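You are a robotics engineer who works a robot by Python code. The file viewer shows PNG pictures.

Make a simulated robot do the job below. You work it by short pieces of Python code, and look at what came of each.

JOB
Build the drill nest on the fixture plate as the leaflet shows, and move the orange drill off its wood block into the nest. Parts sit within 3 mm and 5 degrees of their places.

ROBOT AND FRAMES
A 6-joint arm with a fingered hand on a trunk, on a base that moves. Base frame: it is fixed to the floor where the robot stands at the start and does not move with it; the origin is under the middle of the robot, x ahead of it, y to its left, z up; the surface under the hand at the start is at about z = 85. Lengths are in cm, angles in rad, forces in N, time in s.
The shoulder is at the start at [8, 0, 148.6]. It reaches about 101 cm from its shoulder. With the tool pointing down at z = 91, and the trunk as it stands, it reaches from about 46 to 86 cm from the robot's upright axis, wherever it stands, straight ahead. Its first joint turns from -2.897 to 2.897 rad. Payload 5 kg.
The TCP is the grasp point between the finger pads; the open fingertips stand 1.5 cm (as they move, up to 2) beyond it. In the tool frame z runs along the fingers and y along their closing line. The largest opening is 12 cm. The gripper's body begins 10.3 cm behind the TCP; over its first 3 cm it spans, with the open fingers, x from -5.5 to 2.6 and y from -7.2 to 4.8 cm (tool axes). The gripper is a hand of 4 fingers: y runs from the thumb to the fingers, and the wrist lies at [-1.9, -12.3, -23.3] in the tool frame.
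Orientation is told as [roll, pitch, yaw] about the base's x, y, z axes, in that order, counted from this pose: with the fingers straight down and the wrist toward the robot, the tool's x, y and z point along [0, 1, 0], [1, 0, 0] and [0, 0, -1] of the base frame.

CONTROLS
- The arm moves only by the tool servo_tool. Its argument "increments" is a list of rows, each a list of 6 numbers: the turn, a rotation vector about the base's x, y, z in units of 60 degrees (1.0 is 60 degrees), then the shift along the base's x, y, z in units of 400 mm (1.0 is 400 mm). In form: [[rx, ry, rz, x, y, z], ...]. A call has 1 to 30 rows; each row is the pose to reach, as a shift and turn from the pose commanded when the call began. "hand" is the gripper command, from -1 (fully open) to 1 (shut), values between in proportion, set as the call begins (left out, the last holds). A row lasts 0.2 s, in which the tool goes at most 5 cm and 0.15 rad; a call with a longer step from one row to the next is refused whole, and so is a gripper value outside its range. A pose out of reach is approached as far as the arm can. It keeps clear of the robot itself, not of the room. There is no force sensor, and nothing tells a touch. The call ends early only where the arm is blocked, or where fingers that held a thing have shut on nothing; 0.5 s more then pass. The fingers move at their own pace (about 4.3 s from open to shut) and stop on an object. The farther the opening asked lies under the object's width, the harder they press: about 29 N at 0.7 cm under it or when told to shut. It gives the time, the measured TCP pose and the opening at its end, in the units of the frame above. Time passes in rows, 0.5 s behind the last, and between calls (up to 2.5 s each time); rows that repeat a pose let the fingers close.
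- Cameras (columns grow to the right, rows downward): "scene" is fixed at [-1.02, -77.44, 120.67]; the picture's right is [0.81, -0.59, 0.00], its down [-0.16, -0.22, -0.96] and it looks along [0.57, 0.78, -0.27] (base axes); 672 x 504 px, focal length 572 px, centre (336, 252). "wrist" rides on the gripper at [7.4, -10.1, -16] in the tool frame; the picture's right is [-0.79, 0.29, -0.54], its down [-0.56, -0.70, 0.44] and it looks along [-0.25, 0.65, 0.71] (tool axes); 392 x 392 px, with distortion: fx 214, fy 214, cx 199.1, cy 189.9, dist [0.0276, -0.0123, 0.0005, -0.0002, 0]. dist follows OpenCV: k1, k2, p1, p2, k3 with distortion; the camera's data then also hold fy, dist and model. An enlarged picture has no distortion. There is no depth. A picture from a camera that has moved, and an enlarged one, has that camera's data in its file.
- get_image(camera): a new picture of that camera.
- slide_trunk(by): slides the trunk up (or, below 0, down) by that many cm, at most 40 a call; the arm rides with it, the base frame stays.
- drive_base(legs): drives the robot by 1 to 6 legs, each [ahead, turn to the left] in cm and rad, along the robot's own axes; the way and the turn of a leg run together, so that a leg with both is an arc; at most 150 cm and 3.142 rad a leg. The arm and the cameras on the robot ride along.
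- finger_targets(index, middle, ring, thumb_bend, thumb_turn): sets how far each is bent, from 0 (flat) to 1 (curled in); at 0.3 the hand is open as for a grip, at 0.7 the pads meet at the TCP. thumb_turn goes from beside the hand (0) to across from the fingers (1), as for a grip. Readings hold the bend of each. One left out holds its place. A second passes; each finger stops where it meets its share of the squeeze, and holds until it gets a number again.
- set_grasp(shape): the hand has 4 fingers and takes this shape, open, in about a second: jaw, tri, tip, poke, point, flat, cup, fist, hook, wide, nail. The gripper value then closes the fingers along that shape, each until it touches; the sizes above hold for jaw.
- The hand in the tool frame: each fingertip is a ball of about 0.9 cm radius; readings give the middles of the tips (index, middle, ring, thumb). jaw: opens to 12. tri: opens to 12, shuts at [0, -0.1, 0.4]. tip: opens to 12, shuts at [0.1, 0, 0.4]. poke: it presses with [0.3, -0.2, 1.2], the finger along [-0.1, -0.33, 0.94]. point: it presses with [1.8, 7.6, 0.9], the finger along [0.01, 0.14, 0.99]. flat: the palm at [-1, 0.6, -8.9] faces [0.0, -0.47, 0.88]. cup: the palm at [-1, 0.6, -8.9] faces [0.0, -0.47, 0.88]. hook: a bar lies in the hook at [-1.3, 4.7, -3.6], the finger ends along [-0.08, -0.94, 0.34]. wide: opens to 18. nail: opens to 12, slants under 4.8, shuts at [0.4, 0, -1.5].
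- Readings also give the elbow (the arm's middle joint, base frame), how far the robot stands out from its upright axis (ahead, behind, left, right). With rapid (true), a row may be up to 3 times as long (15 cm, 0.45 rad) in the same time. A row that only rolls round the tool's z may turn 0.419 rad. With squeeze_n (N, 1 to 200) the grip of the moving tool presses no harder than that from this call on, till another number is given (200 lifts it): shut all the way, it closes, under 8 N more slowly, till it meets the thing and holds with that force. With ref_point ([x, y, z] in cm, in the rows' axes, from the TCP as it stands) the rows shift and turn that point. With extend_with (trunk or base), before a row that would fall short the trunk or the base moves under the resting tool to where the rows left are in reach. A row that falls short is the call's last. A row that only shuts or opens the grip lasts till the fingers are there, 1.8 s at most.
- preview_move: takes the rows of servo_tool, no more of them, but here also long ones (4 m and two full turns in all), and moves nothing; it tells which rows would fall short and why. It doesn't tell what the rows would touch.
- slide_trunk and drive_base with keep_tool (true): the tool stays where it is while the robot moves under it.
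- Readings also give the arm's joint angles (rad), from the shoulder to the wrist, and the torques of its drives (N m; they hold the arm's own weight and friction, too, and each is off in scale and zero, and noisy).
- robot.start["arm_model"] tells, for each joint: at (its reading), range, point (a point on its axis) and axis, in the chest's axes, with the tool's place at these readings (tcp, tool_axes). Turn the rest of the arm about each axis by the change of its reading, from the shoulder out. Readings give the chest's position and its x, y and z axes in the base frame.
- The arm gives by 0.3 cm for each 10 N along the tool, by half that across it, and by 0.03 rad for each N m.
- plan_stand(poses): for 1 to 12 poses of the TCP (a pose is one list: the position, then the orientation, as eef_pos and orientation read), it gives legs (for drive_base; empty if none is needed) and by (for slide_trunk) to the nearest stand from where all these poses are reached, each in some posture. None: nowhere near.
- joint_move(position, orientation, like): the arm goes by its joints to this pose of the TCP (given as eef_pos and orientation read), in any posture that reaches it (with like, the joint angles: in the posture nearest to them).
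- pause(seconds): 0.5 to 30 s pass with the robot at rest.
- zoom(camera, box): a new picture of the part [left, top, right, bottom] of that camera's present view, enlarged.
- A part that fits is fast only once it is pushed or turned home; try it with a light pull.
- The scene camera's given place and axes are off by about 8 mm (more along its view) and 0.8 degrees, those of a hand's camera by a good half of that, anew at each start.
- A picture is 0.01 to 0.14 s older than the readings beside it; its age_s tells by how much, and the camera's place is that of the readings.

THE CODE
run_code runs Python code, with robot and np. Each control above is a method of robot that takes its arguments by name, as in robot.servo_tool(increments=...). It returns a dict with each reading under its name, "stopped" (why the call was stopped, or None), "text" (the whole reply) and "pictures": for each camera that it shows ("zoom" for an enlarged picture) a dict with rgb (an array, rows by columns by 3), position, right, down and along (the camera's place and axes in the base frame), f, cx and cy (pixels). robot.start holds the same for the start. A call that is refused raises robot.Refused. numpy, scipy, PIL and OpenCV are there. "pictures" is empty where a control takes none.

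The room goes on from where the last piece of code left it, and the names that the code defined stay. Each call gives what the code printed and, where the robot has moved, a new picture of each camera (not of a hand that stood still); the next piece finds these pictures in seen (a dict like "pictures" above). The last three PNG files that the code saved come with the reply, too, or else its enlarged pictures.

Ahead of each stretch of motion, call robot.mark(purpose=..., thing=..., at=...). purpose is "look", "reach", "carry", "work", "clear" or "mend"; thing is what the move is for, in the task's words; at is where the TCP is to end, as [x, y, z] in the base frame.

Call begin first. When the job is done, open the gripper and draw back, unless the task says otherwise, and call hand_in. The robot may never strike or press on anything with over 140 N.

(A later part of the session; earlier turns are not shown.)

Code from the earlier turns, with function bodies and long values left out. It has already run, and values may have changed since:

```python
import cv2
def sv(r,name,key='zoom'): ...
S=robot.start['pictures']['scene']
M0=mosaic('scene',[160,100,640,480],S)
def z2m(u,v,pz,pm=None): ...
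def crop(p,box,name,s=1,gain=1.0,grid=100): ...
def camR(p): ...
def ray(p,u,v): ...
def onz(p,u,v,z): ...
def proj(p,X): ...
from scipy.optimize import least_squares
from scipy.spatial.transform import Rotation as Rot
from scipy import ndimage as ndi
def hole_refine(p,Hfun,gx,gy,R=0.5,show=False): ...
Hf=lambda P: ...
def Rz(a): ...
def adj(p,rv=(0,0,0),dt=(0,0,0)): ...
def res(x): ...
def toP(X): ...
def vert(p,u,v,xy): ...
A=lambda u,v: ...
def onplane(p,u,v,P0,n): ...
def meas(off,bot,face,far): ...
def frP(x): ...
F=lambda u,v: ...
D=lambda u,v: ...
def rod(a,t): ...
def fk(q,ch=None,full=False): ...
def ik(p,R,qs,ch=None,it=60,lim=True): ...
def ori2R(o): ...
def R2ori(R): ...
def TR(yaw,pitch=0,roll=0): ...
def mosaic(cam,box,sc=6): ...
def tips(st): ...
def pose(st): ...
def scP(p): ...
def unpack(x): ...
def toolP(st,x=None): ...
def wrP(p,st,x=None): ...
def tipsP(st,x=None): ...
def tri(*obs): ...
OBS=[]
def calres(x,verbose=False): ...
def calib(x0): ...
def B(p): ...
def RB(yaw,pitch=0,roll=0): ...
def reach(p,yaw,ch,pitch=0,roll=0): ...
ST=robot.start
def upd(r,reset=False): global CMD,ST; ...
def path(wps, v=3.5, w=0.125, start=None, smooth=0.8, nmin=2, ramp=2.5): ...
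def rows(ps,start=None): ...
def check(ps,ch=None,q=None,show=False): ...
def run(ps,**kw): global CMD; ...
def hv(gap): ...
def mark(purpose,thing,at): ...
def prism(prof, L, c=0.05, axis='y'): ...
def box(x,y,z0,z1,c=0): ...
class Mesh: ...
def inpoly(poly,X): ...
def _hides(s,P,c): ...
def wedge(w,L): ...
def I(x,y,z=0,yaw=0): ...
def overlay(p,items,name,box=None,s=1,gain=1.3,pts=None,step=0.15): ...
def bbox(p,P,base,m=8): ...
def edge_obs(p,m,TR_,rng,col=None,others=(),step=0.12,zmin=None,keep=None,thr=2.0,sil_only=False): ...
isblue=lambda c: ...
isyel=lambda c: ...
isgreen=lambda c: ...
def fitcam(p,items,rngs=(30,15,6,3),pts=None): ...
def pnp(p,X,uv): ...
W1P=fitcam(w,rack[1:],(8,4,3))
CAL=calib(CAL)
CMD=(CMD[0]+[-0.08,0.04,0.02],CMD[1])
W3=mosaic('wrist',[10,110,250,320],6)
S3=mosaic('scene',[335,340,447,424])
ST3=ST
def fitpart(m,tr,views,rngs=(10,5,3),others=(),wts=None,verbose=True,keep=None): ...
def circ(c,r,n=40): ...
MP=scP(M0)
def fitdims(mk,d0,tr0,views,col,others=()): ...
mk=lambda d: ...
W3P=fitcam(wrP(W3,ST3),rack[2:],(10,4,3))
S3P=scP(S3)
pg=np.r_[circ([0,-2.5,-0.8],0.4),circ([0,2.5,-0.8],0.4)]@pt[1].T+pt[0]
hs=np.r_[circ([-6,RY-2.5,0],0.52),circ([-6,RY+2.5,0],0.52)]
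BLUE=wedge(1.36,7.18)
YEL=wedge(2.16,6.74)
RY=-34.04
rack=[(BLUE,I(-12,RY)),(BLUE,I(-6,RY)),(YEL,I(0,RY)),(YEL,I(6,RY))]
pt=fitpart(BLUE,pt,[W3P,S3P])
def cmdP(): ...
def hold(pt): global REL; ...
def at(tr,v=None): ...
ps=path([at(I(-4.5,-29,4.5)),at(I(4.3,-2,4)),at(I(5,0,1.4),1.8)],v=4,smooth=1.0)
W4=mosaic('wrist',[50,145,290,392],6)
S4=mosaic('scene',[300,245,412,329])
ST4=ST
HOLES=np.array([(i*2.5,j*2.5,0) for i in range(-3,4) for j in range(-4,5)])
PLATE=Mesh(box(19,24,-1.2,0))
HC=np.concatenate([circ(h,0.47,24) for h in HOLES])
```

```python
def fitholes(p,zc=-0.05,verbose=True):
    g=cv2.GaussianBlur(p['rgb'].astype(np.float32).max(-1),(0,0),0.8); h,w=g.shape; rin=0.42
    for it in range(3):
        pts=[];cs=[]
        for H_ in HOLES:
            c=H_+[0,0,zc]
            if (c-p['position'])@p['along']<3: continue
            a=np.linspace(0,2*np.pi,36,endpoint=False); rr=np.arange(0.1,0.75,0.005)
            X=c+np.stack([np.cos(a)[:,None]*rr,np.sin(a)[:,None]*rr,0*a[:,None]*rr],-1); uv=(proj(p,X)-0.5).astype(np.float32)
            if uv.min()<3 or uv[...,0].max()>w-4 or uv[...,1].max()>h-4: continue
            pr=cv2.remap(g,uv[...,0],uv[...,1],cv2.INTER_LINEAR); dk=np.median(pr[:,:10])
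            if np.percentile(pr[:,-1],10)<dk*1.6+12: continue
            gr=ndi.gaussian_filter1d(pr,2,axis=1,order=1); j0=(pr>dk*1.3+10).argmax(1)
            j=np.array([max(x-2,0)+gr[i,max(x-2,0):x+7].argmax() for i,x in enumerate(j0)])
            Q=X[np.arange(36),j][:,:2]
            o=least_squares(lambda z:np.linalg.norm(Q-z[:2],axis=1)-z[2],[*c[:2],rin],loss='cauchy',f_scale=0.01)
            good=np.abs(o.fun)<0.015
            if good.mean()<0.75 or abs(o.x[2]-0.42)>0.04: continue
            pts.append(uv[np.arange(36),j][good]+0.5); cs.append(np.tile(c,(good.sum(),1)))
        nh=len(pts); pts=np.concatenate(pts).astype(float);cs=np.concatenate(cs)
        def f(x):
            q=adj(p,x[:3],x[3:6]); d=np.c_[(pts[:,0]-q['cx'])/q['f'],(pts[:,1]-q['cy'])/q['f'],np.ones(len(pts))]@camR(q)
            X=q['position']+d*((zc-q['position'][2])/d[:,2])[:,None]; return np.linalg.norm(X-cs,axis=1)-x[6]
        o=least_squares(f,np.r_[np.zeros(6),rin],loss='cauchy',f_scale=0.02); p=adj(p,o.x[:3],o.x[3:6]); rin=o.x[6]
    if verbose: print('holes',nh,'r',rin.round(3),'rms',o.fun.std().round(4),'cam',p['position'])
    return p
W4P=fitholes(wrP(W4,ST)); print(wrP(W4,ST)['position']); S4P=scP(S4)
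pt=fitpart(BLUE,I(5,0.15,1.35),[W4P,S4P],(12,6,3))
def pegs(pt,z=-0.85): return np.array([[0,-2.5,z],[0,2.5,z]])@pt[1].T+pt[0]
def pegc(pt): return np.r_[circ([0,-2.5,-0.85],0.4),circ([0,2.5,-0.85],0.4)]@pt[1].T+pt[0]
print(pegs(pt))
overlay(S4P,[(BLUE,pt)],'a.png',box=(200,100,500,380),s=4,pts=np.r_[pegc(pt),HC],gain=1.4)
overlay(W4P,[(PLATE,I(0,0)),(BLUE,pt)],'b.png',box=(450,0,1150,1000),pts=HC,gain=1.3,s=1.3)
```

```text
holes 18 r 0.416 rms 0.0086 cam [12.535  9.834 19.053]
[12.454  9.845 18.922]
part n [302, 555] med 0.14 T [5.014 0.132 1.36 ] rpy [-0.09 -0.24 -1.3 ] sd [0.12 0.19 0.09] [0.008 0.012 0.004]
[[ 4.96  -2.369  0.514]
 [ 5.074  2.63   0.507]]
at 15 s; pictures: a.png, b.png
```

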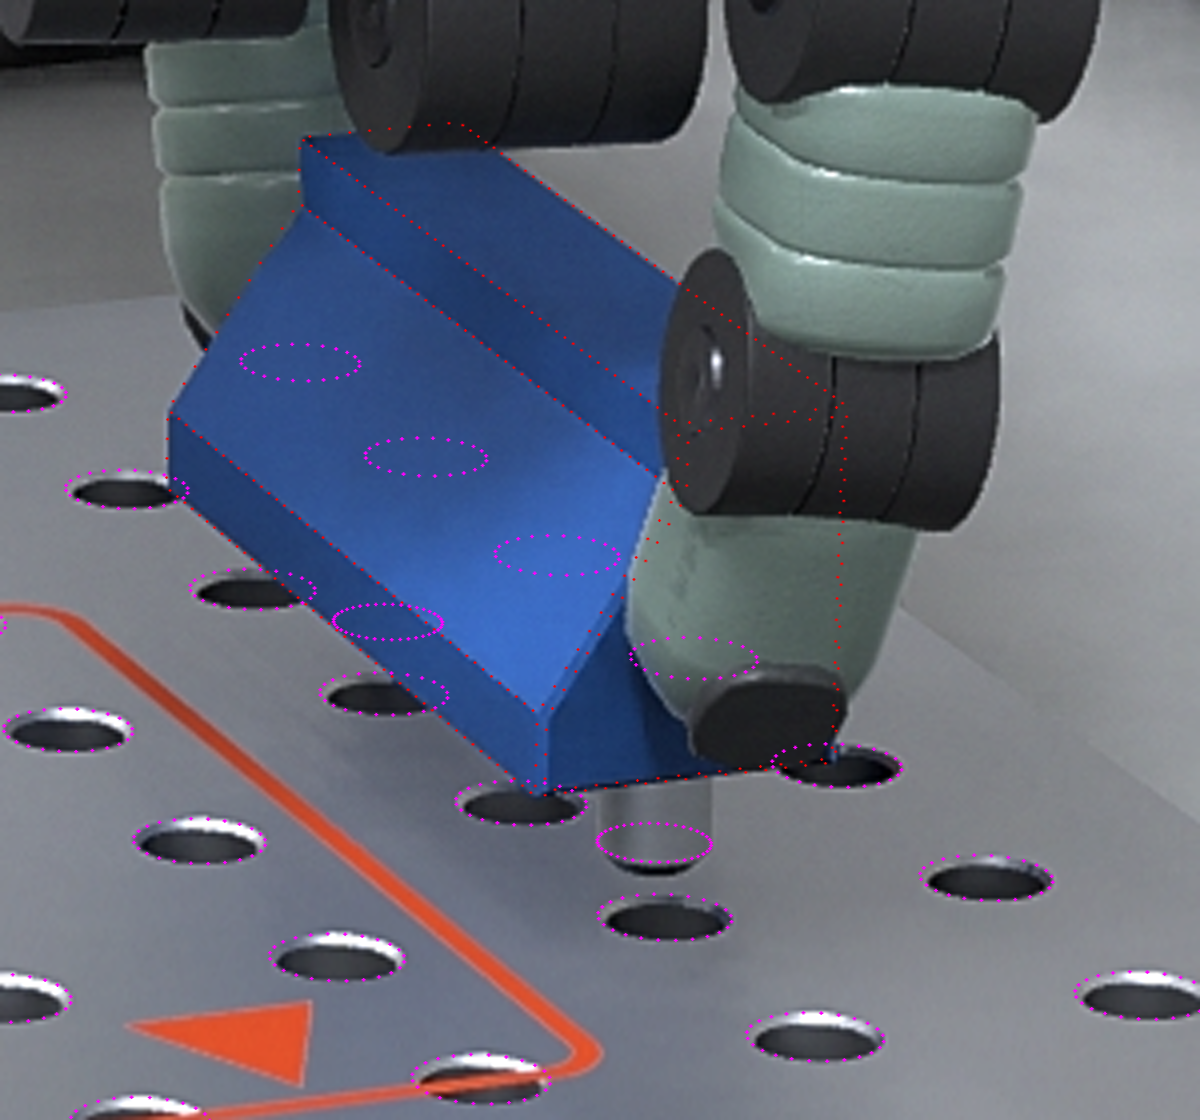

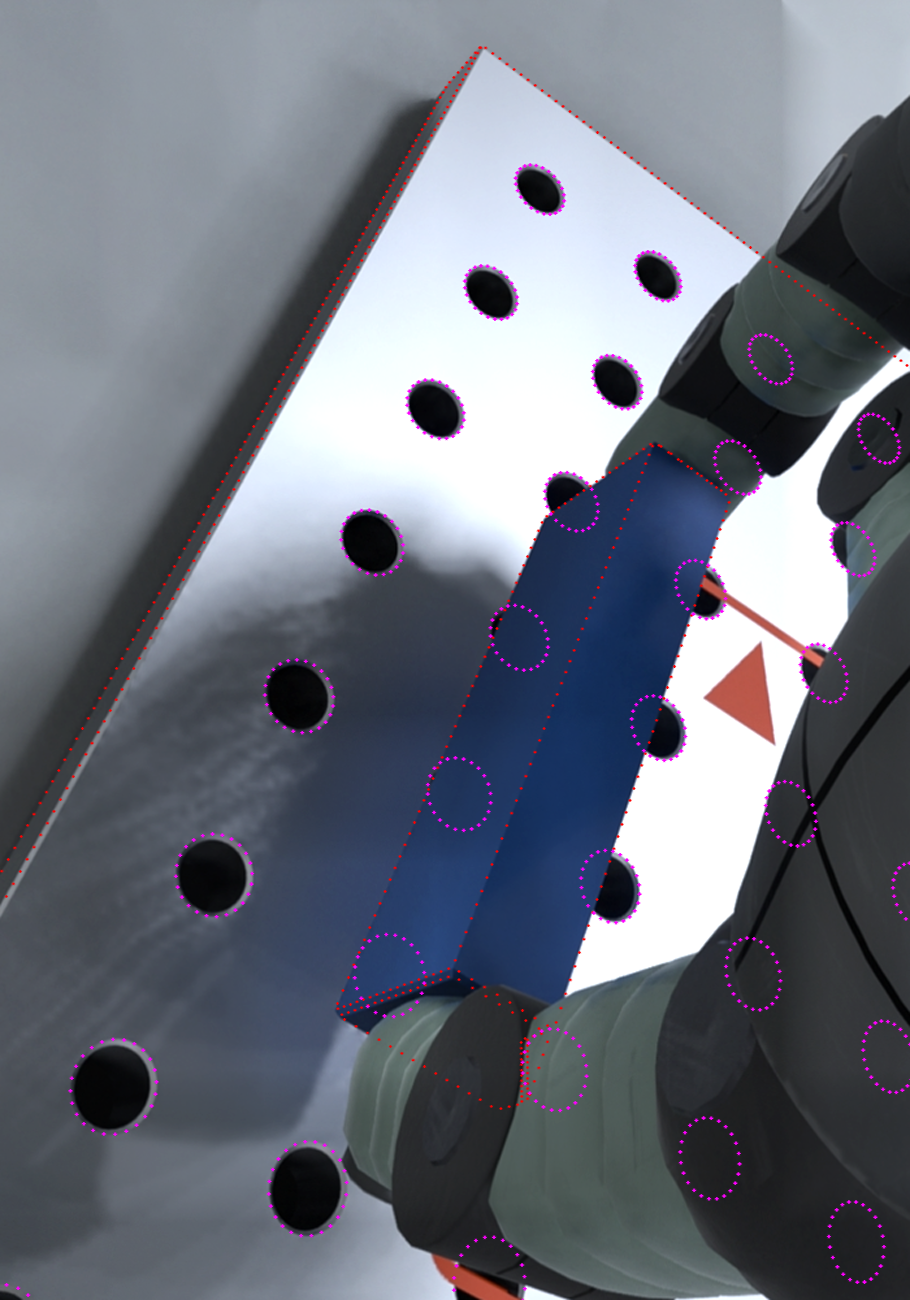

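```python
OBS.append(('wp',W4P,ST4,0.07)); CAL=least_squares(calres,CAL).x; print(CAL)
def look(m,guess,wbox=(50,145,290,392),others=(),rngs=(12,6,3),cam=None,gain=1.4,keep=None,pg=True):
    global LW,LS
    V=np.concatenate(m.F)@guess[1].T+guess[0]; V=np.r_[V,V-[0,0,1.5]]
    LW=wrP(mosaic('wrist',wbox,6),ST); c0=LW['position']; LW=(cam or fitholes)(LW); print(' cam vs reading',LW['position']-c0)
    LS=scP(mosaic('scene',bbox(MP,V,S,10)))
    pt=fitpart(m,guess,[LW,LS],rngs,others=others,keep=keep); print(' pegs',pegs(pt).ravel())
    overlay(LS,[(m,pt)],'a.png',s=min(2.5,1000/LS['rgb'].shape[0]),pts=pegc(pt) if pg else None,gain=gain)
    uv=proj(LW,V); h,w=LW['rgb'].shape[:2]; b=np.clip(np.r_[uv.min(0)-60,uv.max(0)+60],0,[w,h,w,h]).astype(int)
    overlay(LW,[(m,pt)],'b.png',box=tuple(b),gain=gain,s=1)
    return pt
hold(pt)
run(path([at(I(5,0.03,1.1)),at(I(5,0.03,0.7))],v=0.35,ramp=1,smooth=0.3))
pt=look(BLUE,I(5,0,0.7))
```

```text
[52.297 -2.217 86.607 -0.244  0.081  0.383  0.162  0.001 -0.003  0.014 -0.    -0.001]
t 15.5 stop None TCP(P) [5.01 0.02 2.61] rpy [ -0.32   0.4  -89.37] err [ 0.01 -0.02  0.07] [ 0.21 -0.13  0.07] gap 6.44
   tips [[-0.02, 4.22, 0.49], [-1.2, -0.31, -6.9], [-3.27, -0.54, -7.81], [0.06, -4.19, 0.42]] bend [0.47, 1.0, 1.0, 0.49, 1.0] 
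   q [-0.173, 0.342, 0.0, 1.168, -0.59, -1.763, 1.937] tau [0.81, 18.5, 1.32, 8.16, -1.07, -0.32, 0.07] chest [-0.02, 0.1, 155.61]
holes 20 r 0.416 rms 0.0093 cam [12.307  9.861 18.381]
 cam vs reading [-0.038  0.163 -0.072]
part n [296, 572] med 0.11 T [ 4.993 -0.018  0.689] rpy [-0.04 -0.52  0.39] sd [0.12 0.22 0.09] [0.009 0.013 0.004]
 pegs [ 5.018 -2.519 -0.159  4.984  2.481 -0.163]
at 15 s; pictures: scene, wrist, a.png, b.png
```

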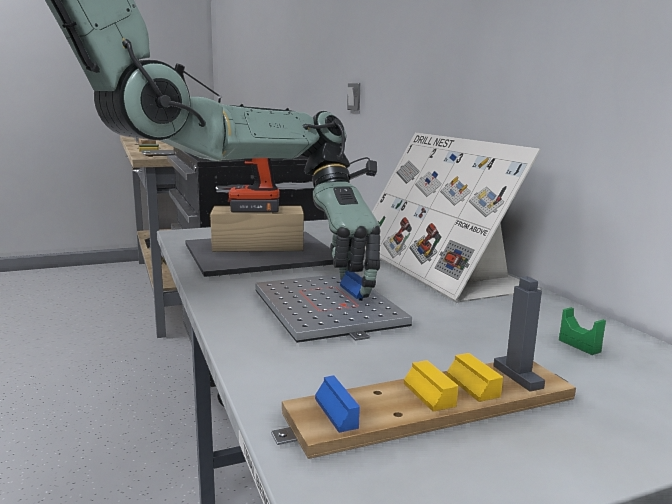

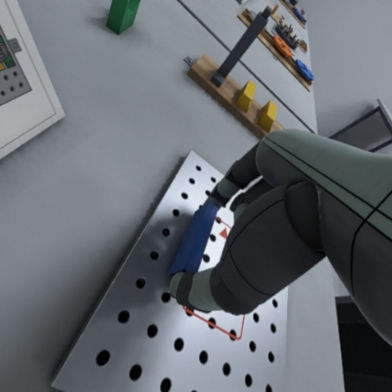

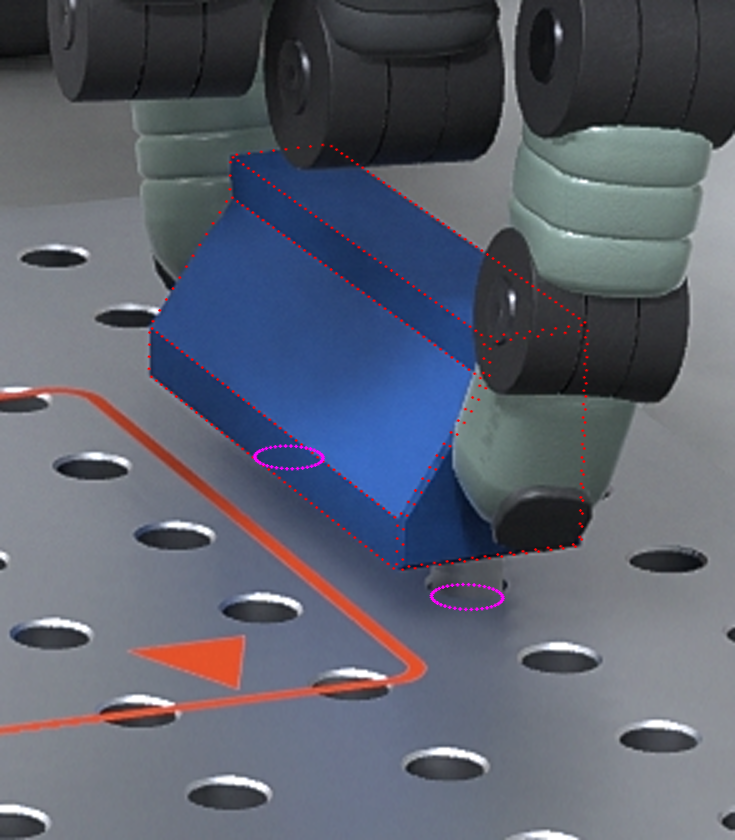

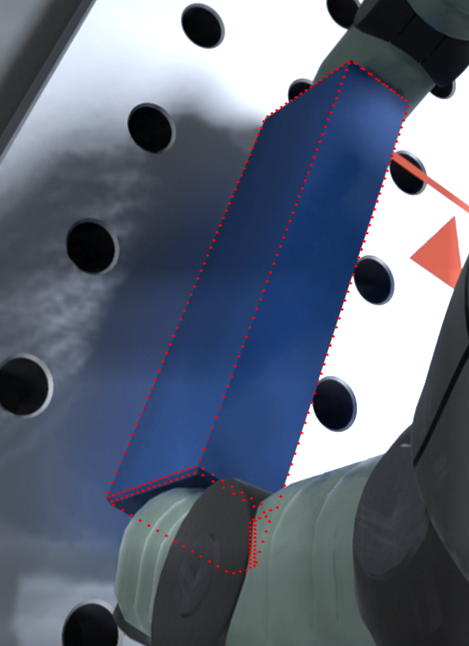

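```python
hold(pt); mark('work','blue side block',at(I(5,0,0))[0])
run(path([at(I(5,0,-0.3))],v=0.35,ramp=1))
pt=look(BLUE,I(5,0,0.0))
```

```text
t 16.4 stop None TCP(P) [ 5.14 -0.03  1.85] rpy [ -0.6    0.34 -90.  ] err [ 0.11 -0.11  0.3 ] [ 0.05 -0.34 -0.17] gap 6.44
   tips [[-0.02, 4.22, 0.49], [-1.2, -0.31, -6.9], [-3.27, -0.54, -7.81], [0.06, -4.19, 0.42]] bend [0.47, 1.0, 1.0, 0.49, 1.0] 
   q [-0.173, 0.356, 0.0, 1.122, -0.585, -1.745, 1.958] tau [0.96, 16.31, -0.01, 5.28, -0.67, -0.14, 0.07] chest [-0.07, -0.03, 155.6]
holes 19 r 0.417 rms 0.0096 cam [12.526  9.816 17.608]
 cam vs reading [-0.139  0.232 -0.037]
part n [281, 579] med 0.14 T [ 4.993 -0.019 -0.003] rpy [0.05 0.05 0.23] sd [0.13 0.24 0.09] [0.01  0.013 0.004]
 pegs [ 5.002 -2.518 -0.855  4.982  2.481 -0.851]
at 16 s; pictures: scene, wrist, a.png, b.png
```

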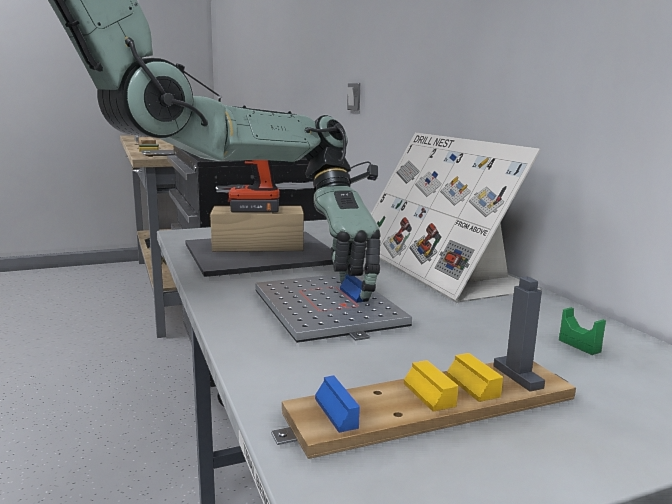

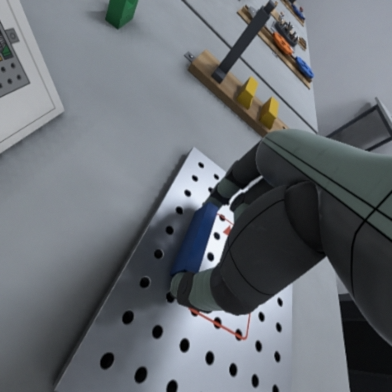

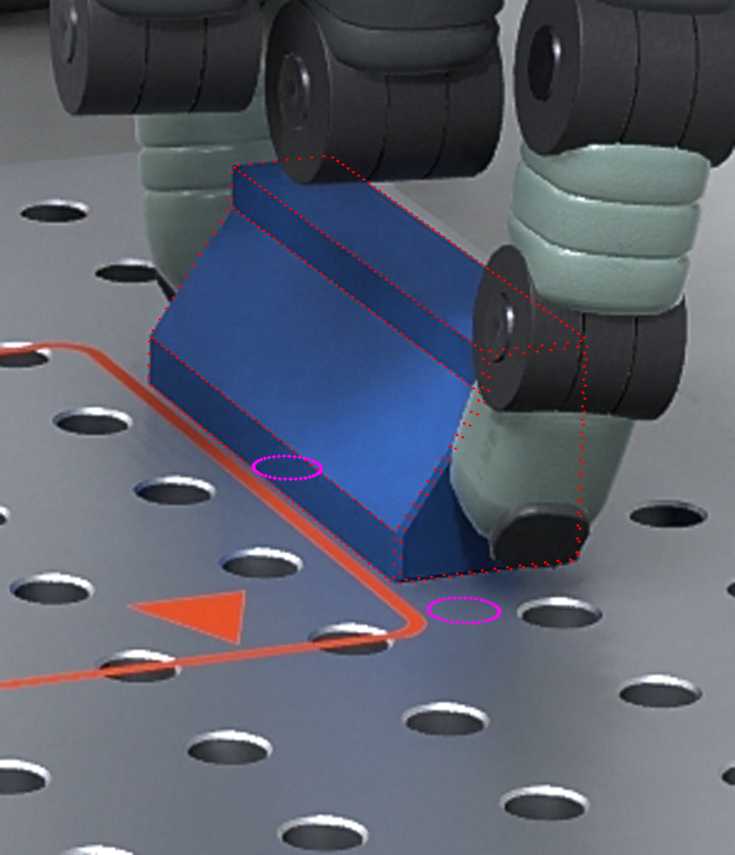

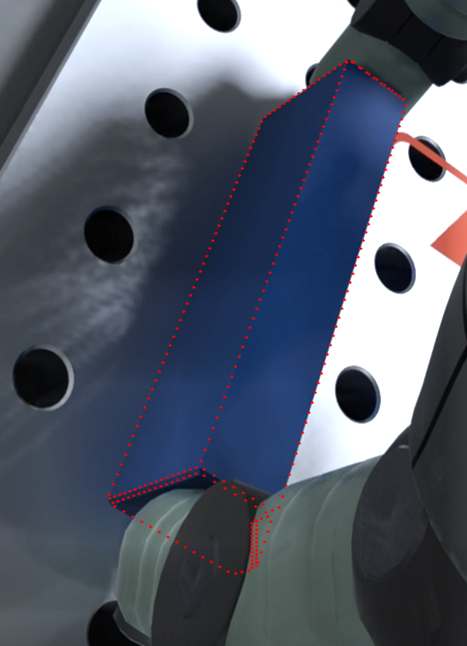

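```python
run(path([at(I(5,0,0.13))],v=0.3,ramp=0.5))
pt=look(BLUE,I(5,0,0.05))
```

```text
t 17.1 stop None TCP(P) [5.12 0.08 1.97] rpy [ -0.72   0.22 -89.94] err [ 0.11  0.   -0.01] [-0.03 -0.2  -0.12] gap 6.44
   tips [[-0.02, 4.22, 0.49], [-1.2, -0.31, -6.9], [-3.27, -0.54, -7.81], [0.06, -4.19, 0.42]] bend [0.47, 1.0, 1.0, 0.49, 1.0] 
   q [-0.173, 0.354, 0.0, 1.131, -0.586, -1.752, 1.953] tau [-0.15, 18.71, 0.35, 6.89, -1.21, -0.49, 0.06] chest [0.07, 0.0, 155.66]
holes 19 r 0.416 rms 0.0096 cam [12.573  9.868 17.764]
 cam vs reading [-0.087  0.139  0.034]
part n [292, 561] med 0.12 T [5.007 0.014 0.146] rpy [-0.2   0.47  0.26] sd [0.13 0.23 0.09] [0.01  0.013 0.004]
 pegs [ 5.012 -2.489 -0.696  4.989  2.511 -0.713]
at 17 s; pictures: scene, wrist, a.png, b.png
```

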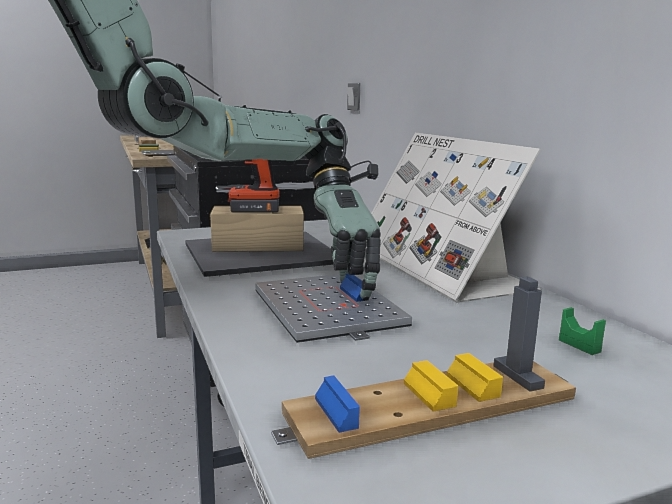

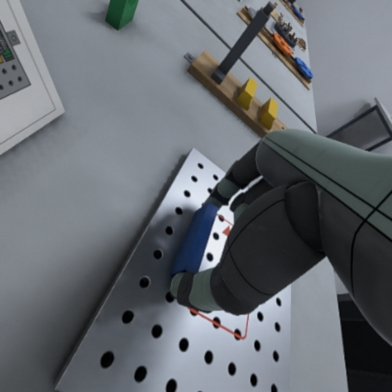

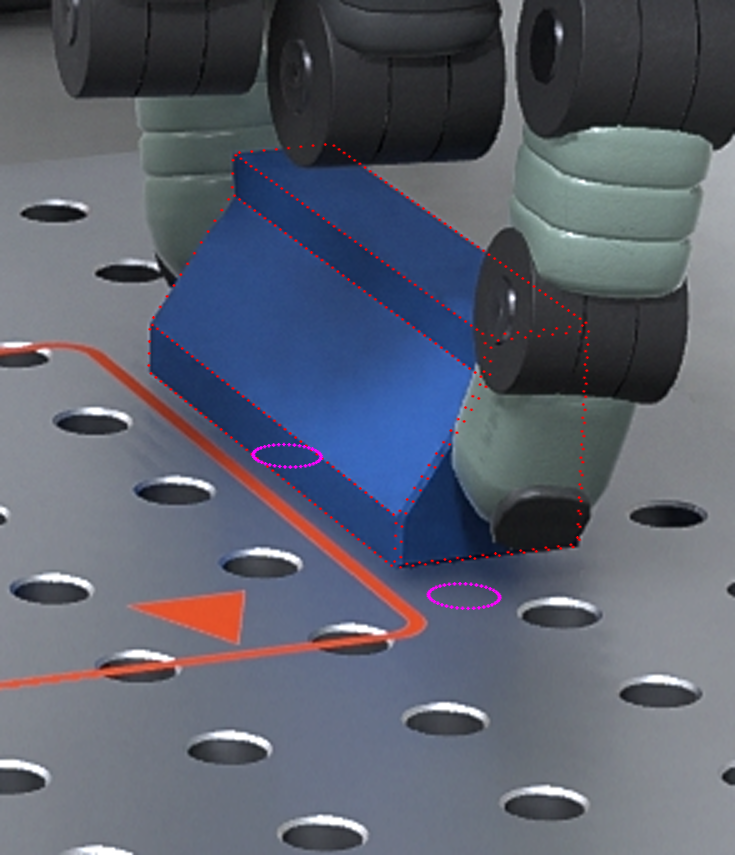

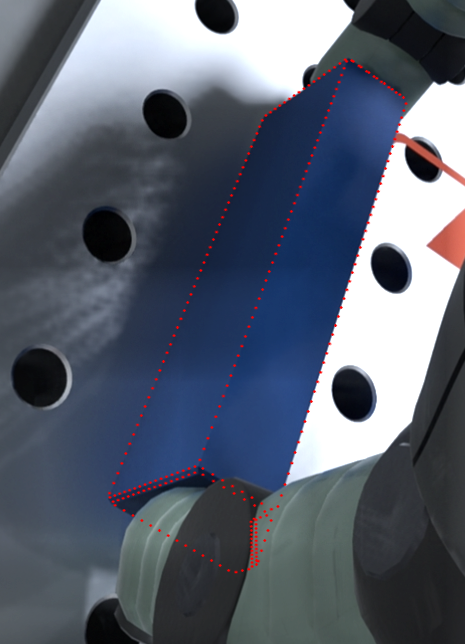

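```python
hold(pt)
run(path([at(I(5,0,-0.4))],v=0.35,ramp=0.5))
pt=look(BLUE,I(5,0,0.0))
def here(dz,v=None):
    o=(CMD[0]+[0,0,dz],CMD[1]); return o if v is None else o+(v,)
mark('clear','blue side block',here(4.5)[0])
run([here(0.3)]*2,hand=hv(9.2))
g=B([-12,RY,1.85]); mark('reach','second blue side block',g)
ps=path([here(4.5,2),(B([-12,RY,6.5]),RB(-90)),(g,RB(-90),1.6)],v=4.2,smooth=0.9)
if check(ps): run(ps)
W5=mosaic('wrist',[20,110,250,335],6); S5=mosaic('scene',[290,355,402,439])
overlay(wrP(W5,ST),rack[:1]+rack[2:],'a.png',pts=tipsP(ST),s=0.7); overlay(scP(S5),rack[:1],'b.png',pts=tipsP(ST),s=1.3)
```

```text
t 18.0 stop None TCP(P) [ 5.07 -0.06  1.95] rpy [ -0.37   0.28 -90.06] err [ 0.05 -0.1   0.52] [-0.15 -0.04  0.02] gap 6.44
   tips [[-0.02, 4.22, 0.49], [-1.2, -0.31, -6.9], [-3.27, -0.54, -7.81], [0.06, -4.19, 0.42]] bend [0.47, 1.0, 1.0, 0.49, 1.0] 
   q [-0.173, 0.353, 0.0, 1.126, -0.585, -1.744, 1.96] tau [-0.27, 16.26, 0.63, 4.79, 0.02, -0.09, 0.02] chest [0.03, -0.06, 155.63]
holes 19 r 0.416 rms 0.0094 cam [12.471  9.846 17.625]
 cam vs reading [-0.065  0.283 -0.141]
part n [295, 577] med 0.15 T [ 4.988  0.016 -0.004] rpy [0.04 0.03 0.14] sd [0.13 0.23 0.09] [0.01  0.012 0.004]
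 pegs [ 4.993 -2.483 -0.855  4.981  2.517 -0.852]
t 18.9 stop None TCP(P) [ 5.07 -0.06  1.8 ] rpy [ -0.54   0.34 -89.89] err [ 0.05 -0.1   0.07] [-0.05  0.11  0.2 ] gap 7.05
   tips [[-0.02, 4.48, 0.57], [-1.2, -0.31, -6.9], [-3.27, -0.54, -7.81], [0.04, -4.51, 0.41]] bend [0.45, 1.0, 1.0, 0.47, 1.0] 
   q [-0.173, 0.351, 0.0, 1.129, -0.585, -1.745, 1.958] tau [0.38, 19.02, 1.24, 6.66, -1.22, -0.38, 0.17] chest [0.08, -0.03, 155.61]
rows 17 margins [2.2  1.01 0.7  2.21 0.15 1.05]
t 23.1 stop None TCP(P) [-11.92 -34.1    1.88] rpy [  0.03   0.17 -89.83] err [ 0.07 -0.07  0.03] [ 0.16 -0.07  0.17] gap 9.25
   tips [[0.03, 5.46, 0.49], [-1.2, -0.44, -5.58], [-3.36, -0.72, -6.51], [0.05, -5.71, 0.39]] bend [0.39, 0.93, 0.95, 0.39, 0.99] 
   q [0.667, -0.136, 0.0, 1.735, -0.595, -1.342, 1.206] tau [0.07, 7.88, 1.32, 8.95, -1.02, 0.64, 0.01] chest [-0.05, 0.02, 155.59]
at 23 s; pictures: scene, wrist, a.png, b.png
```

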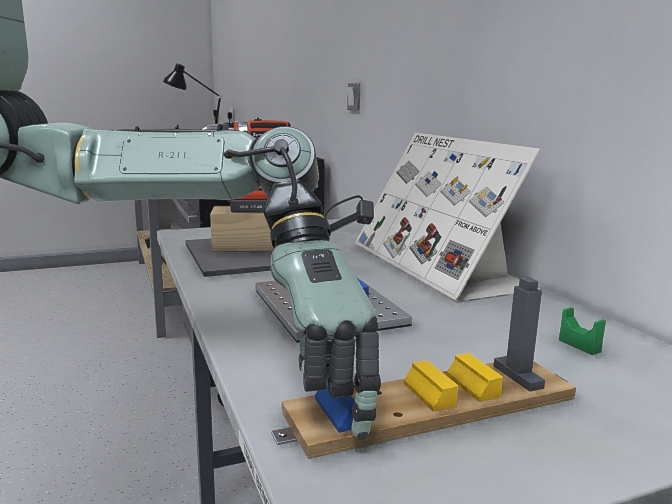

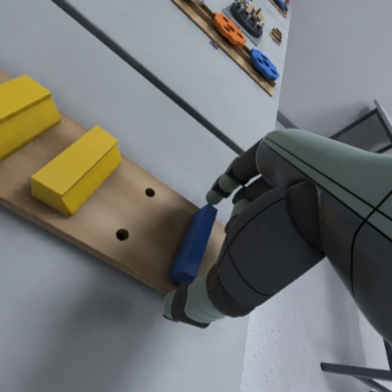

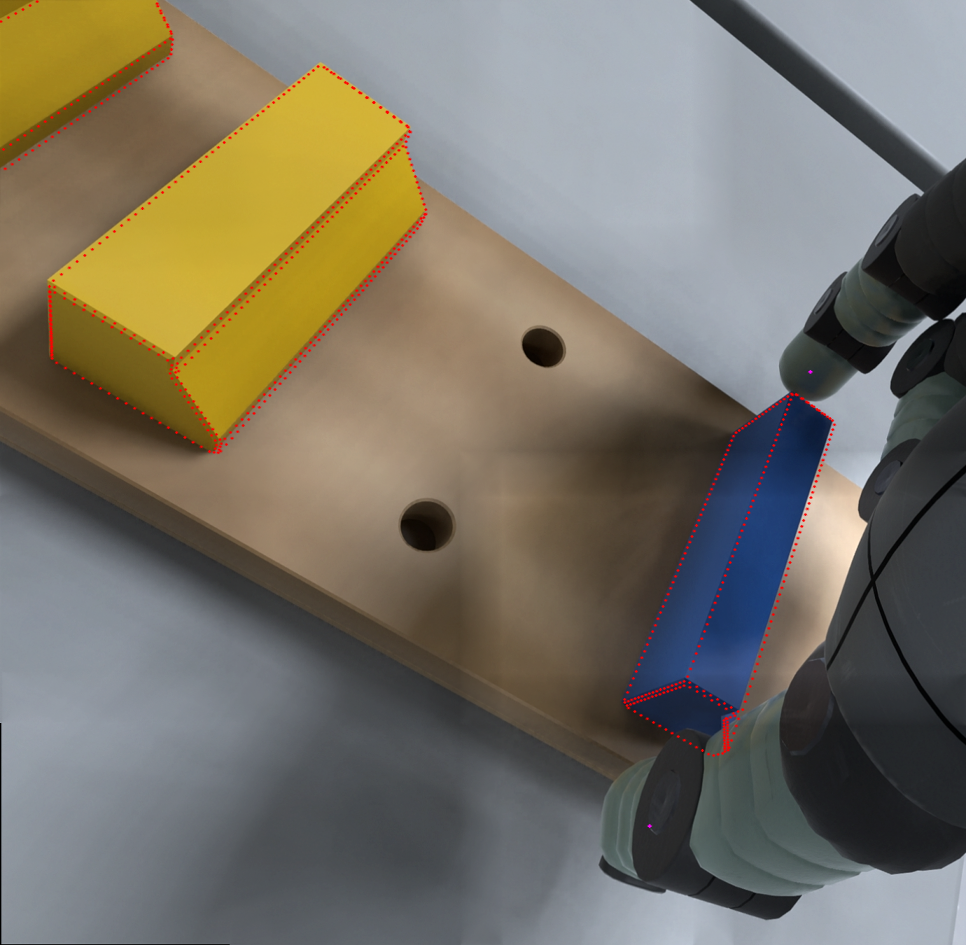

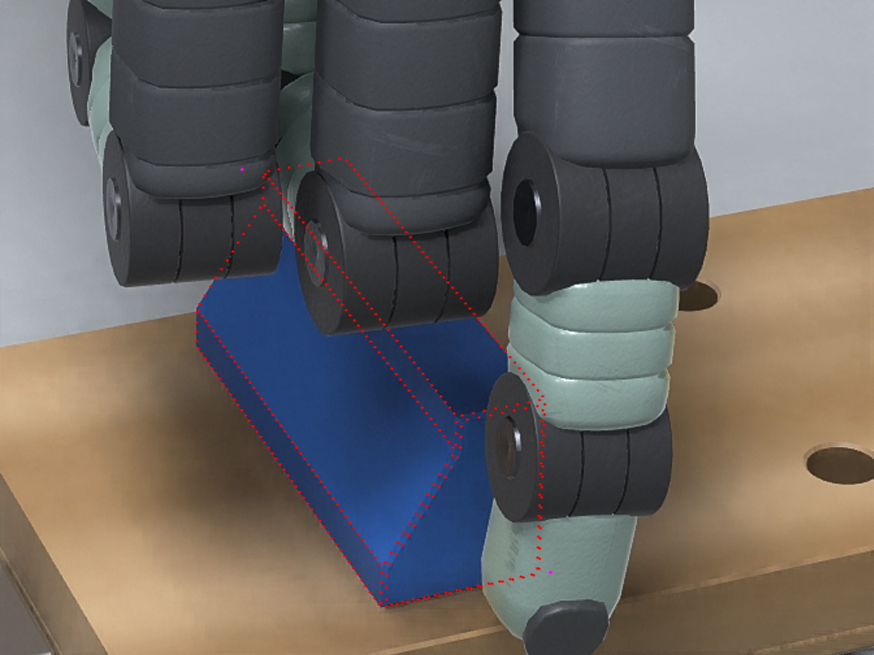

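```python
def pv(ps):
    s=CMD
    r=robot.preview_move(increments=rows(ps[::-1][::max(1,int(np.ceil(len(ps)/30)))][::-1])); print(r['text']); return r
hold(I(-12,RY-0.05,0.05))
ps=path([at(I(-12,RY-0.05,1.5),0.8),at(I(-12,RY,3.8),1.8),at(I(-6,-16,5.5,90)),at(I(-5,0,4.2,179.9)),at(I(-5,0,1.5,180),1.6)],v=4,w=0.14,smooth=0.8,ramp=1.8)
check(ps); r=pv(ps); print({k:v for k,v in r.items() if k not in('text','pictures')})
```

```text
rows 30 margins [2.2  0.84 0.54 2.21 0.29 1.39]
would fall short: row 12, 13, 14, 15, 16, 17, 18, 19, 20, 21, 22, 23, 24, 25, 26, 27, 28, 29, 30 (row 12: the arm would meet the robot's body; short by 1.5 cm and 0.122 rad; another posture of the arm reaches the last pose; with extend_with the robot looks for a place from which the rows are in reach)
fingertips at the last pose, as now bent (base frame): [[48.8, 4.3, 89.5], [48.5, -1.7, 95.6], [50.5, -2.6, 96.5], [46.1, -6.6, 89.6]]
{'stopped': None, 'would fall short': "row 12, 13, 14, 15, 16, 17, 18, 19, 20, 21, 22, 23, 24, 25, 26, 27, 28, 29, 30 (row 12: the arm would meet the robot's body; short by 1.5 cm and 0.122 rad; another posture of the arm reaches the last pose; with extend_with the robot looks for a place from which the rows are in reach)", 'fingertips at the last pose, as now bent (base frame)': [[48.8, 4.3, 89.5], [48.5, -1.7, 95.6], [50.5, -2.6, 96.5], [46.1, -6.6, 89.6]]}
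at 23 s; pictures: scene, wrist
```

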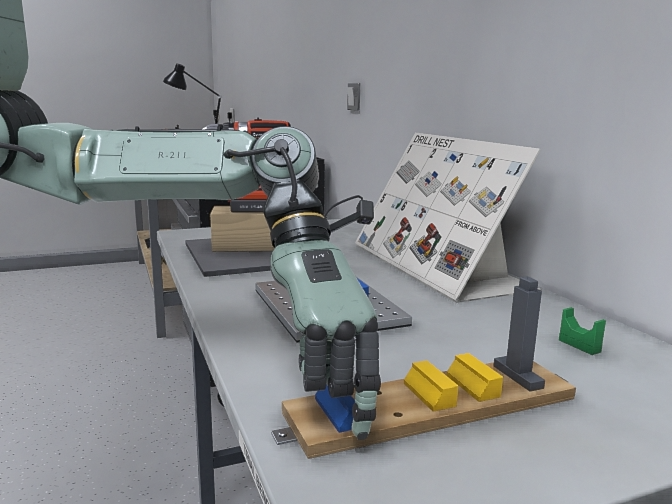

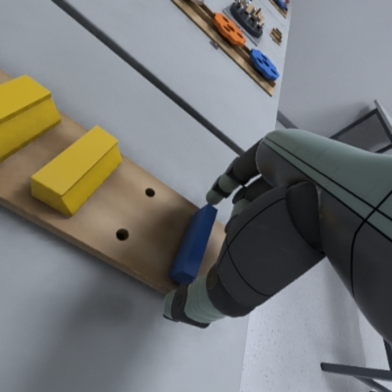

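```python
check(ps[8:13],show=True)
ps=path([at(I(-12,RY-0.05,1.5),0.8),at(I(-12,RY,4.0),1.8),at(I(-2.5,-21,5.5,45)),at(I(3,-13,5.5,90)),at(I(1.5,-6,5.2,135)),at(I(-5,0,4.2,179.9)),at(I(-5,0,1.5,180),1.6)],v=4,w=0.14,smooth=0.9,ramp=1.7)
check(ps,show=True); r=pv(ps)
```

```text
[ 36.5 -25.8  92.9] [  0.  -0. -68.] [ 0.6  -0.28  0.    1.98 -0.37 -1.17  0.63] elb [  2.   4. 115.] wr [ 30. -15. 116.]
[ 37.4 -24.4  93. ] [  0.  -0. -60.] [ 0.6  -0.29  0.    2.   -0.29 -1.13  0.49] elb [  1.   5. 115.] wr [ 30. -15. 116.]
[ 38.3 -23.   93.2] [  0.  -0. -52.] [ 0.6  -0.3   0.    2.01 -0.2  -1.09  0.34] elb [  1.   5. 116.] wr [ 29. -15. 116.]
[ 39.2 -21.6  93.3] [  0.  -0. -44.] [ 0.6  -0.31  0.    2.02 -0.11 -1.08  0.18] elb [  1.   5. 116.] wr [ 29. -14. 117.]
[ 40.1 -20.1  93.5] [  0.  -0. -36.] [ 0.61 -0.31  0.    2.02 -0.01 -1.07  0.02] elb [  1.   5. 116.] wr [ 29. -15. 117.]
rows 5 margins [2.26 0.84 0.54 2.5  0.84 2.37]
[ 32.4 -32.3  88.6] [   0.    0. -104.] [ 0.66 -0.14  0.    1.74 -0.6  -1.35  1.21] elb [  7.   1. 115.] wr [ 33. -20. 112.]
[ 32.4 -32.3  89. ] [   0.    0. -104.] [ 0.66 -0.14  0.    1.75 -0.6  -1.36  1.2 ] elb [  7.   1. 115.] wr [ 33. -20. 112.]
[ 32.4 -32.3  89.9] [   0.    0. -104.] [ 0.66 -0.14  0.    1.78 -0.59 -1.38  1.19] elb [  7.   1. 115.] wr [ 33. -20. 113.]
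[ 32.5 -32.2  91.4] [   0.    0. -104.] [ 0.66 -0.14  0.    1.82 -0.59 -1.41  1.16] elb [  7.   1. 115.] wr [ 34. -20. 115.]
[ 33.6 -31.3  92.4] [   0.    0. -100.] [ 0.63 -0.15  0.    1.86 -0.58 -1.42  1.11] elb [  6.   1. 115.] wr [ 34. -19. 116.]
[ 35.7 -29.6  92.8] [  0.  -0. -92.] [ 0.58 -0.16  0.    1.88 -0.55 -1.38  1.04] elb [  6.   2. 115.] wr [ 34. -17. 116.]
[ 37.8 -27.8  93.1] [  0.  -0. -84.] [ 0.53 -0.17  0.    1.9  -0.52 -1.34  0.96] elb [  5.   2. 115.] wr [ 35. -16. 116.]
[ 40.  -25.9  93.3] [  0.  -0. -76.] [ 0.49 -0.18  0.    1.91 -0.48 -1.3   0.87] elb [  5.   2. 115.] wr [ 35. -14. 117.]
[ 42.2 -24.1  93.6] [  0.  -0. -68.] [ 0.45 -0.17  0.    1.92 -0.44 -1.27  0.77] elb [  5.   1. 115.] wr [ 36. -13. 117.]
[ 44.3 -22.3  93.8] [  0.  -0. -60.] [ 0.42 -0.17  0.    1.92 -0.39 -1.23  0.67] elb [  5.   1. 115.] wr [ 36. -13. 117.]
[ 45.9 -21.   93.9] [  0.  -0. -52.] [ 0.41 -0.16  0.    1.92 -0.32 -1.19  0.53] elb [  5.   1. 115.] wr [ 37. -12. 117.]
[ 47.2 -19.8  93.9] [  0.  -0. -44.] [ 0.41 -0.15  0.    1.91 -0.23 -1.15  0.39] elb [  6.   1. 115.] wr [ 37. -13. 117.]
[ 48.5 -18.7  93.9] [  0.  -0. -36.] [ 0.42 -0.14  0.    1.9  -0.14 -1.12  0.23] elb [  6.   1. 115.] wr [ 37. -13. 117.]
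[ 49.7 -17.5  93.9] [  0.  -0. -28.] [ 0.42 -0.12  0.    1.88 -0.05 -1.11  0.07] elb [  7.   1. 115.] wr [ 38. -13. 117.]
[ 51.  -16.4  93.9] [  0.  -0. -20.] [ 0.43 -0.1   0.    1.86  0.05 -1.11 -0.08] elb [  8.   0. 115.] wr [ 39. -14. 117.]
[ 51.9 -15.2  93.9] [  0.  -0. -12.] [ 0.43 -0.08  0.    1.84  0.15 -1.13 -0.24] elb [  8.  -0. 115.] wr [ 39. -15. 117.]
[ 52.1 -14.   93.8] [ 0. -0. -4.] [ 0.44 -0.07  0.    1.83  0.24 -1.15 -0.4 ] elb [  9.  -0. 115.] wr [ 40. -15. 117.]
[ 52.1 -12.7  93.8] [-0. -0.  4.] [ 0.45 -0.06  0.    1.81  0.33 -1.19 -0.55] elb [  9.  -1. 115.] wr [ 40. -16. 117.]
[ 52.2 -11.4  93.7] [-0. -0. 12.] [ 0.45 -0.04  0.    1.79  0.4  -1.24 -0.7 ] elb [ 10.  -1. 115.] wr [ 41. -16. 117.]
[ 52.2 -10.2  93.7] [-0. -0. 20.] [ 0.45 -0.02  0.    1.77  0.47 -1.3  -0.83] elb [ 11.  -1. 115.] wr [ 41. -16. 117.]
[52.2 -8.9 93.6] [-0. -0. 28.] [ 0.45 -0.    0.    1.74  0.52 -1.35 -0.95] elb [ 11.  -2. 115.] wr [ 42. -16. 117.]
[51.7 -7.6 93.5] [-0. -0. 36.] [ 0.44  0.01  0.    1.72  0.56 -1.42 -1.07] elb [ 12.  -2. 115.] wr [ 43. -16. 117.]
[50.8 -6.3 93.3] [-0. -0. 44.] [ 0.43  0.02  0.    1.71  0.6  -1.48 -1.18] elb [ 12.  -2. 115.] wr [ 43. -16. 117.]
[50.  -5.  93.1] [-0. -0. 52.] [ 0.42  0.03  0.    1.69  0.62 -1.55 -1.28] elb [ 13.  -2. 115.] wr [ 44. -16. 116.]
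[49.1 -3.6 93. ] [-0. -0. 60.] [ 0.39  0.04  0.    1.68  0.64 -1.61 -1.38] elb [ 13.  -2. 115.] wr [ 45. -15. 116.]
[48.3 -2.3 92.8] [-0. -0. 68.] [ 0.37  0.05  0.    1.66  0.65 -1.67 -1.48] elb [ 14.  -2. 115.] wr [ 45. -14. 116.]
[47.6 -1.3 92.2] [-0. -0. 74.] [ 0.34  0.06  0.    1.63  0.65 -1.71 -1.55] elb [ 14.  -2. 115.] wr [ 46. -14. 116.]
[47.4 -1.1 91.1] [-0. -0. 76.] [ 0.34  0.06  0.    1.6   0.65 -1.7  -1.59] elb [ 14.  -2. 115.] wr [ 46. -13. 114.]
[47.4 -1.1 90.2] [-0. -0. 76.] [ 0.34  0.07  0.    1.57  0.65 -1.68 -1.61] elb [ 14.  -2. 115.] wr [ 46. -13. 113.]
[47.4 -1.1 89.9] [-0. -0. 76.] [ 0.34  0.07  0.    1.56  0.65 -1.67 -1.61] elb [ 14.  -2. 115.] wr [ 46. -13. 113.]
rows 30 margins [2.2  0.98 0.65 2.21 0.3  1.39]
every row is in reach
fingertips at the last pose, as now bent (base frame): [[48.8, 4.3, 89.5], [48.5, -1.7, 95.6], [50.5, -2.6, 96.5], [46.1, -6.6, 89.6]]
at 23 s; pictures: scene, wrist
```

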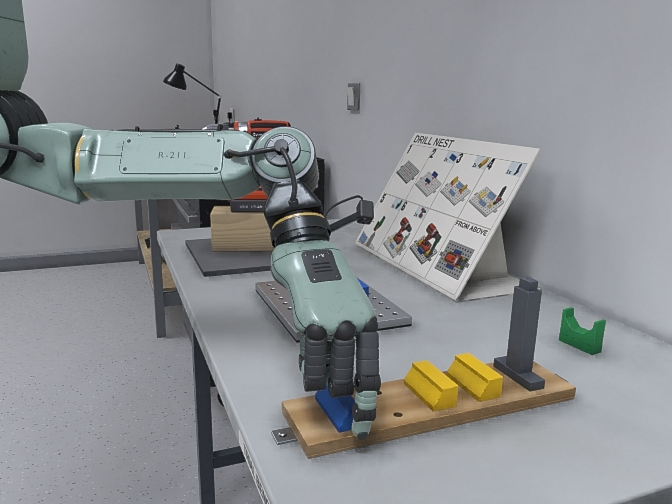

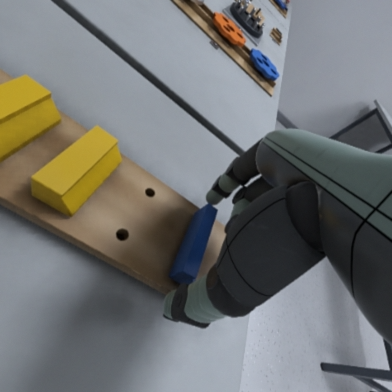

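```python
mark('reach','second blue side block',CMD[0])
r=run([CMD],hand=1,squeeze_n=20)
if 6.0<r['finger_gap']<7.2:
    mark('carry','second blue side block',at(I(-5,0,0,180))[0])
    run(ps)
    placed=[(BLUE,I(5,0))]
    pt=look(BLUE,I(-5,0,1.5,180),rngs=(20,10,5,3))
```

```text
t 25.0 stop None TCP(P) [-11.95 -34.09   1.88] rpy [  0.03   0.05 -89.83] err [ 0.04 -0.06  0.03] [ 0.04 -0.04  0.17] gap 6.39
   tips [[-0.01, 3.99, 0.55], [-1.23, -0.49, -6.28], [-3.29, -0.71, -7.17], [0.04, -4.5, 0.31]] bend [0.49, 0.97, 0.99, 0.48, 1.0] 
   q [0.667, -0.136, 0.0, 1.735, -0.597, -1.34, 1.206] tau [0.6, 8.96, 0.44, 8.33, -1.04, 0.57, 0.09] chest [-0.04, 0.01, 155.59]
t 31.3 stop None TCP(P) [-5.04 -0.1   3.26] rpy [ 0.14  0.06 89.91] err [-0.05 -0.04 -0.04] [-0.03  0.15 -0.09] gap 6.33
   tips [[-0.01, 3.99, 0.55], [-1.22, -0.36, -6.88], [-3.35, -0.5, -7.83], [0.12, -4.55, 0.38]] bend [0.49, 1.0, 1.0, 0.48, 1.0] 
   q [0.337, 0.065, 0.0, 1.559, 0.646, -1.67, -1.611] tau [-0.59, 11.8, 0.33, 7.39, 1.36, -0.21, 0.2] chest [-0.04, 0.02, 155.59]
holes 15 r 0.417 rms 0.0071 cam [-12.411  -9.863  19.054]
 cam vs reading [-0.04  -0.081 -0.046]
part n [377, 324] med 0.17 T [-5.123 -0.228  1.324] rpy [ -0.19  -0.51 179.38] sd [0.32 0.14 0.16] [0.008 0.02  0.016]
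 pegs [-5.104  2.274  0.482 -5.158 -2.725  0.465]
at 31 s; pictures: scene, wrist, a.png, b.png
```

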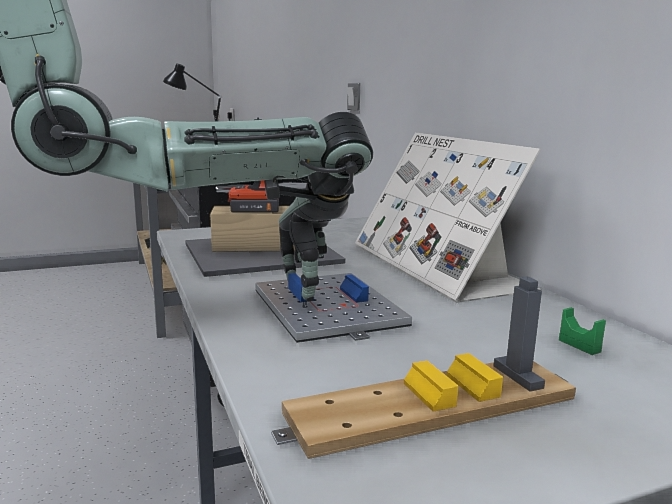

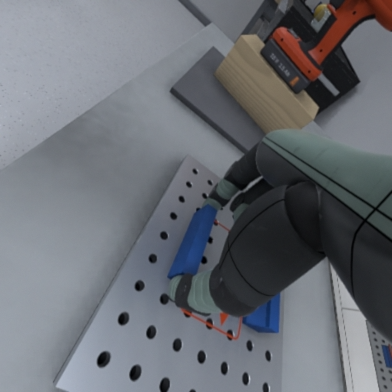

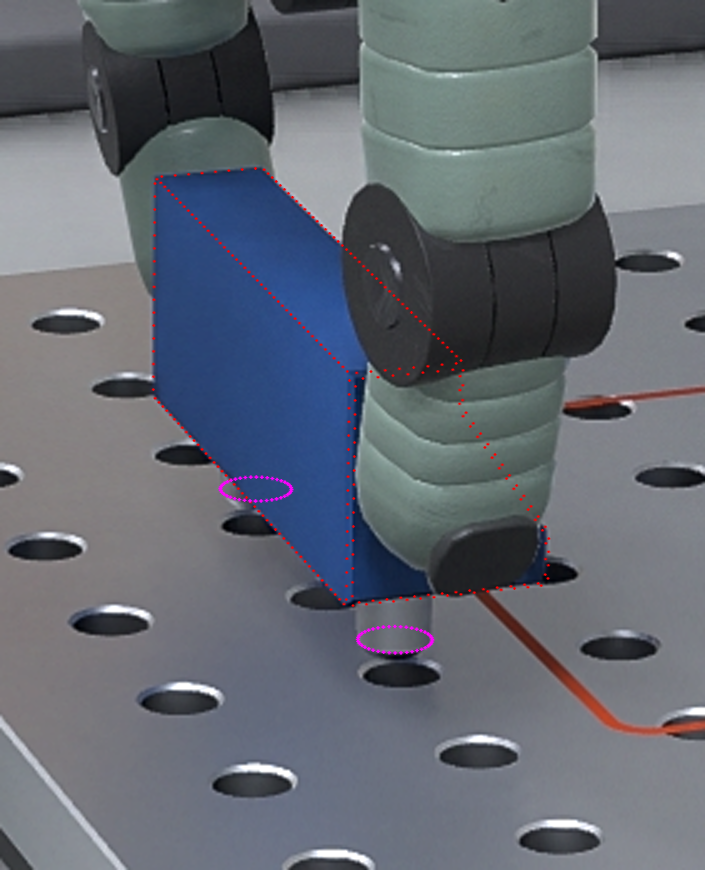

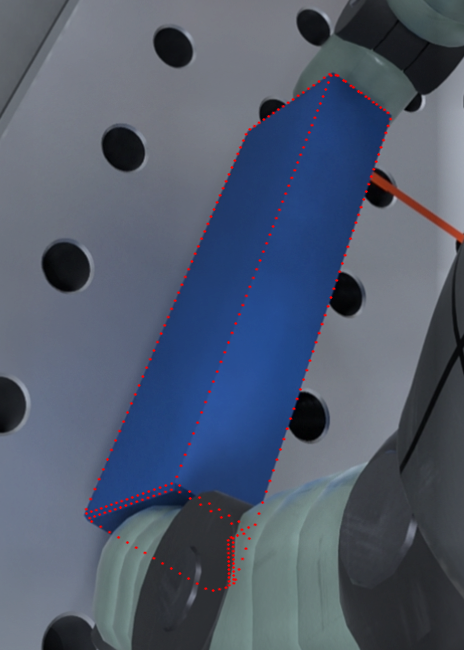

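```python
OBS.append(('wp',LW,ST,0.07))
WD1=dict(mosaic('wrist',[160,0,392,145],6),**{k_:LW[k_] for k_ in ('position','right','down','along')})
CAL=least_squares(calres,CAL).x; print(CAL)
hold(pt); mark('work','second blue side block',at(I(-5,0,0,180))[0])
run(path([at(I(-5,0,1.15,180),0.25),at(I(-5,0,-0.3,180))],v=0.35,ramp=0.8,smooth=0.3))
pt=look(BLUE,I(-5,0,0,180))
```

```text
[52.315 -2.201 86.605 -0.244  0.095  0.353  0.17   0.002 -0.003  0.014 -0.    -0.   ]
t 32.9 stop None TCP(P) [-4.89  0.24  1.9 ] rpy [-0.54  0.21 90.37] err [0.04 0.06 0.22] [-0.04 -0.03 -0.25] gap 6.33
   tips [[-0.01, 3.99, 0.55], [-1.22, -0.36, -6.88], [-3.35, -0.5, -7.83], [0.12, -4.55, 0.38]] bend [0.49, 1.0, 1.0, 0.48, 1.0] 
   q [0.33, 0.068, 0.0, 1.513, 0.641, -1.63, -1.642] tau [0.55, 12.18, 0.13, 6.23, 0.59, 0.05, 0.1] chest [-0.05, 0.05, 155.73]
holes 14 r 0.416 rms 0.0069 cam [-12.376  -9.659  17.605]
 cam vs reading [-0.034 -0.167 -0.065]
part n [412, 364] med 0.14 T [-4.993 -0.002 -0.024] rpy [ -0.21   0.01 179.91] sd [0.3  0.13 0.15] [0.008 0.02  0.015]
 pegs [-4.989  2.501 -0.865 -4.997 -2.499 -0.883]
at 33 s; pictures: scene, wrist, a.png, b.png
```

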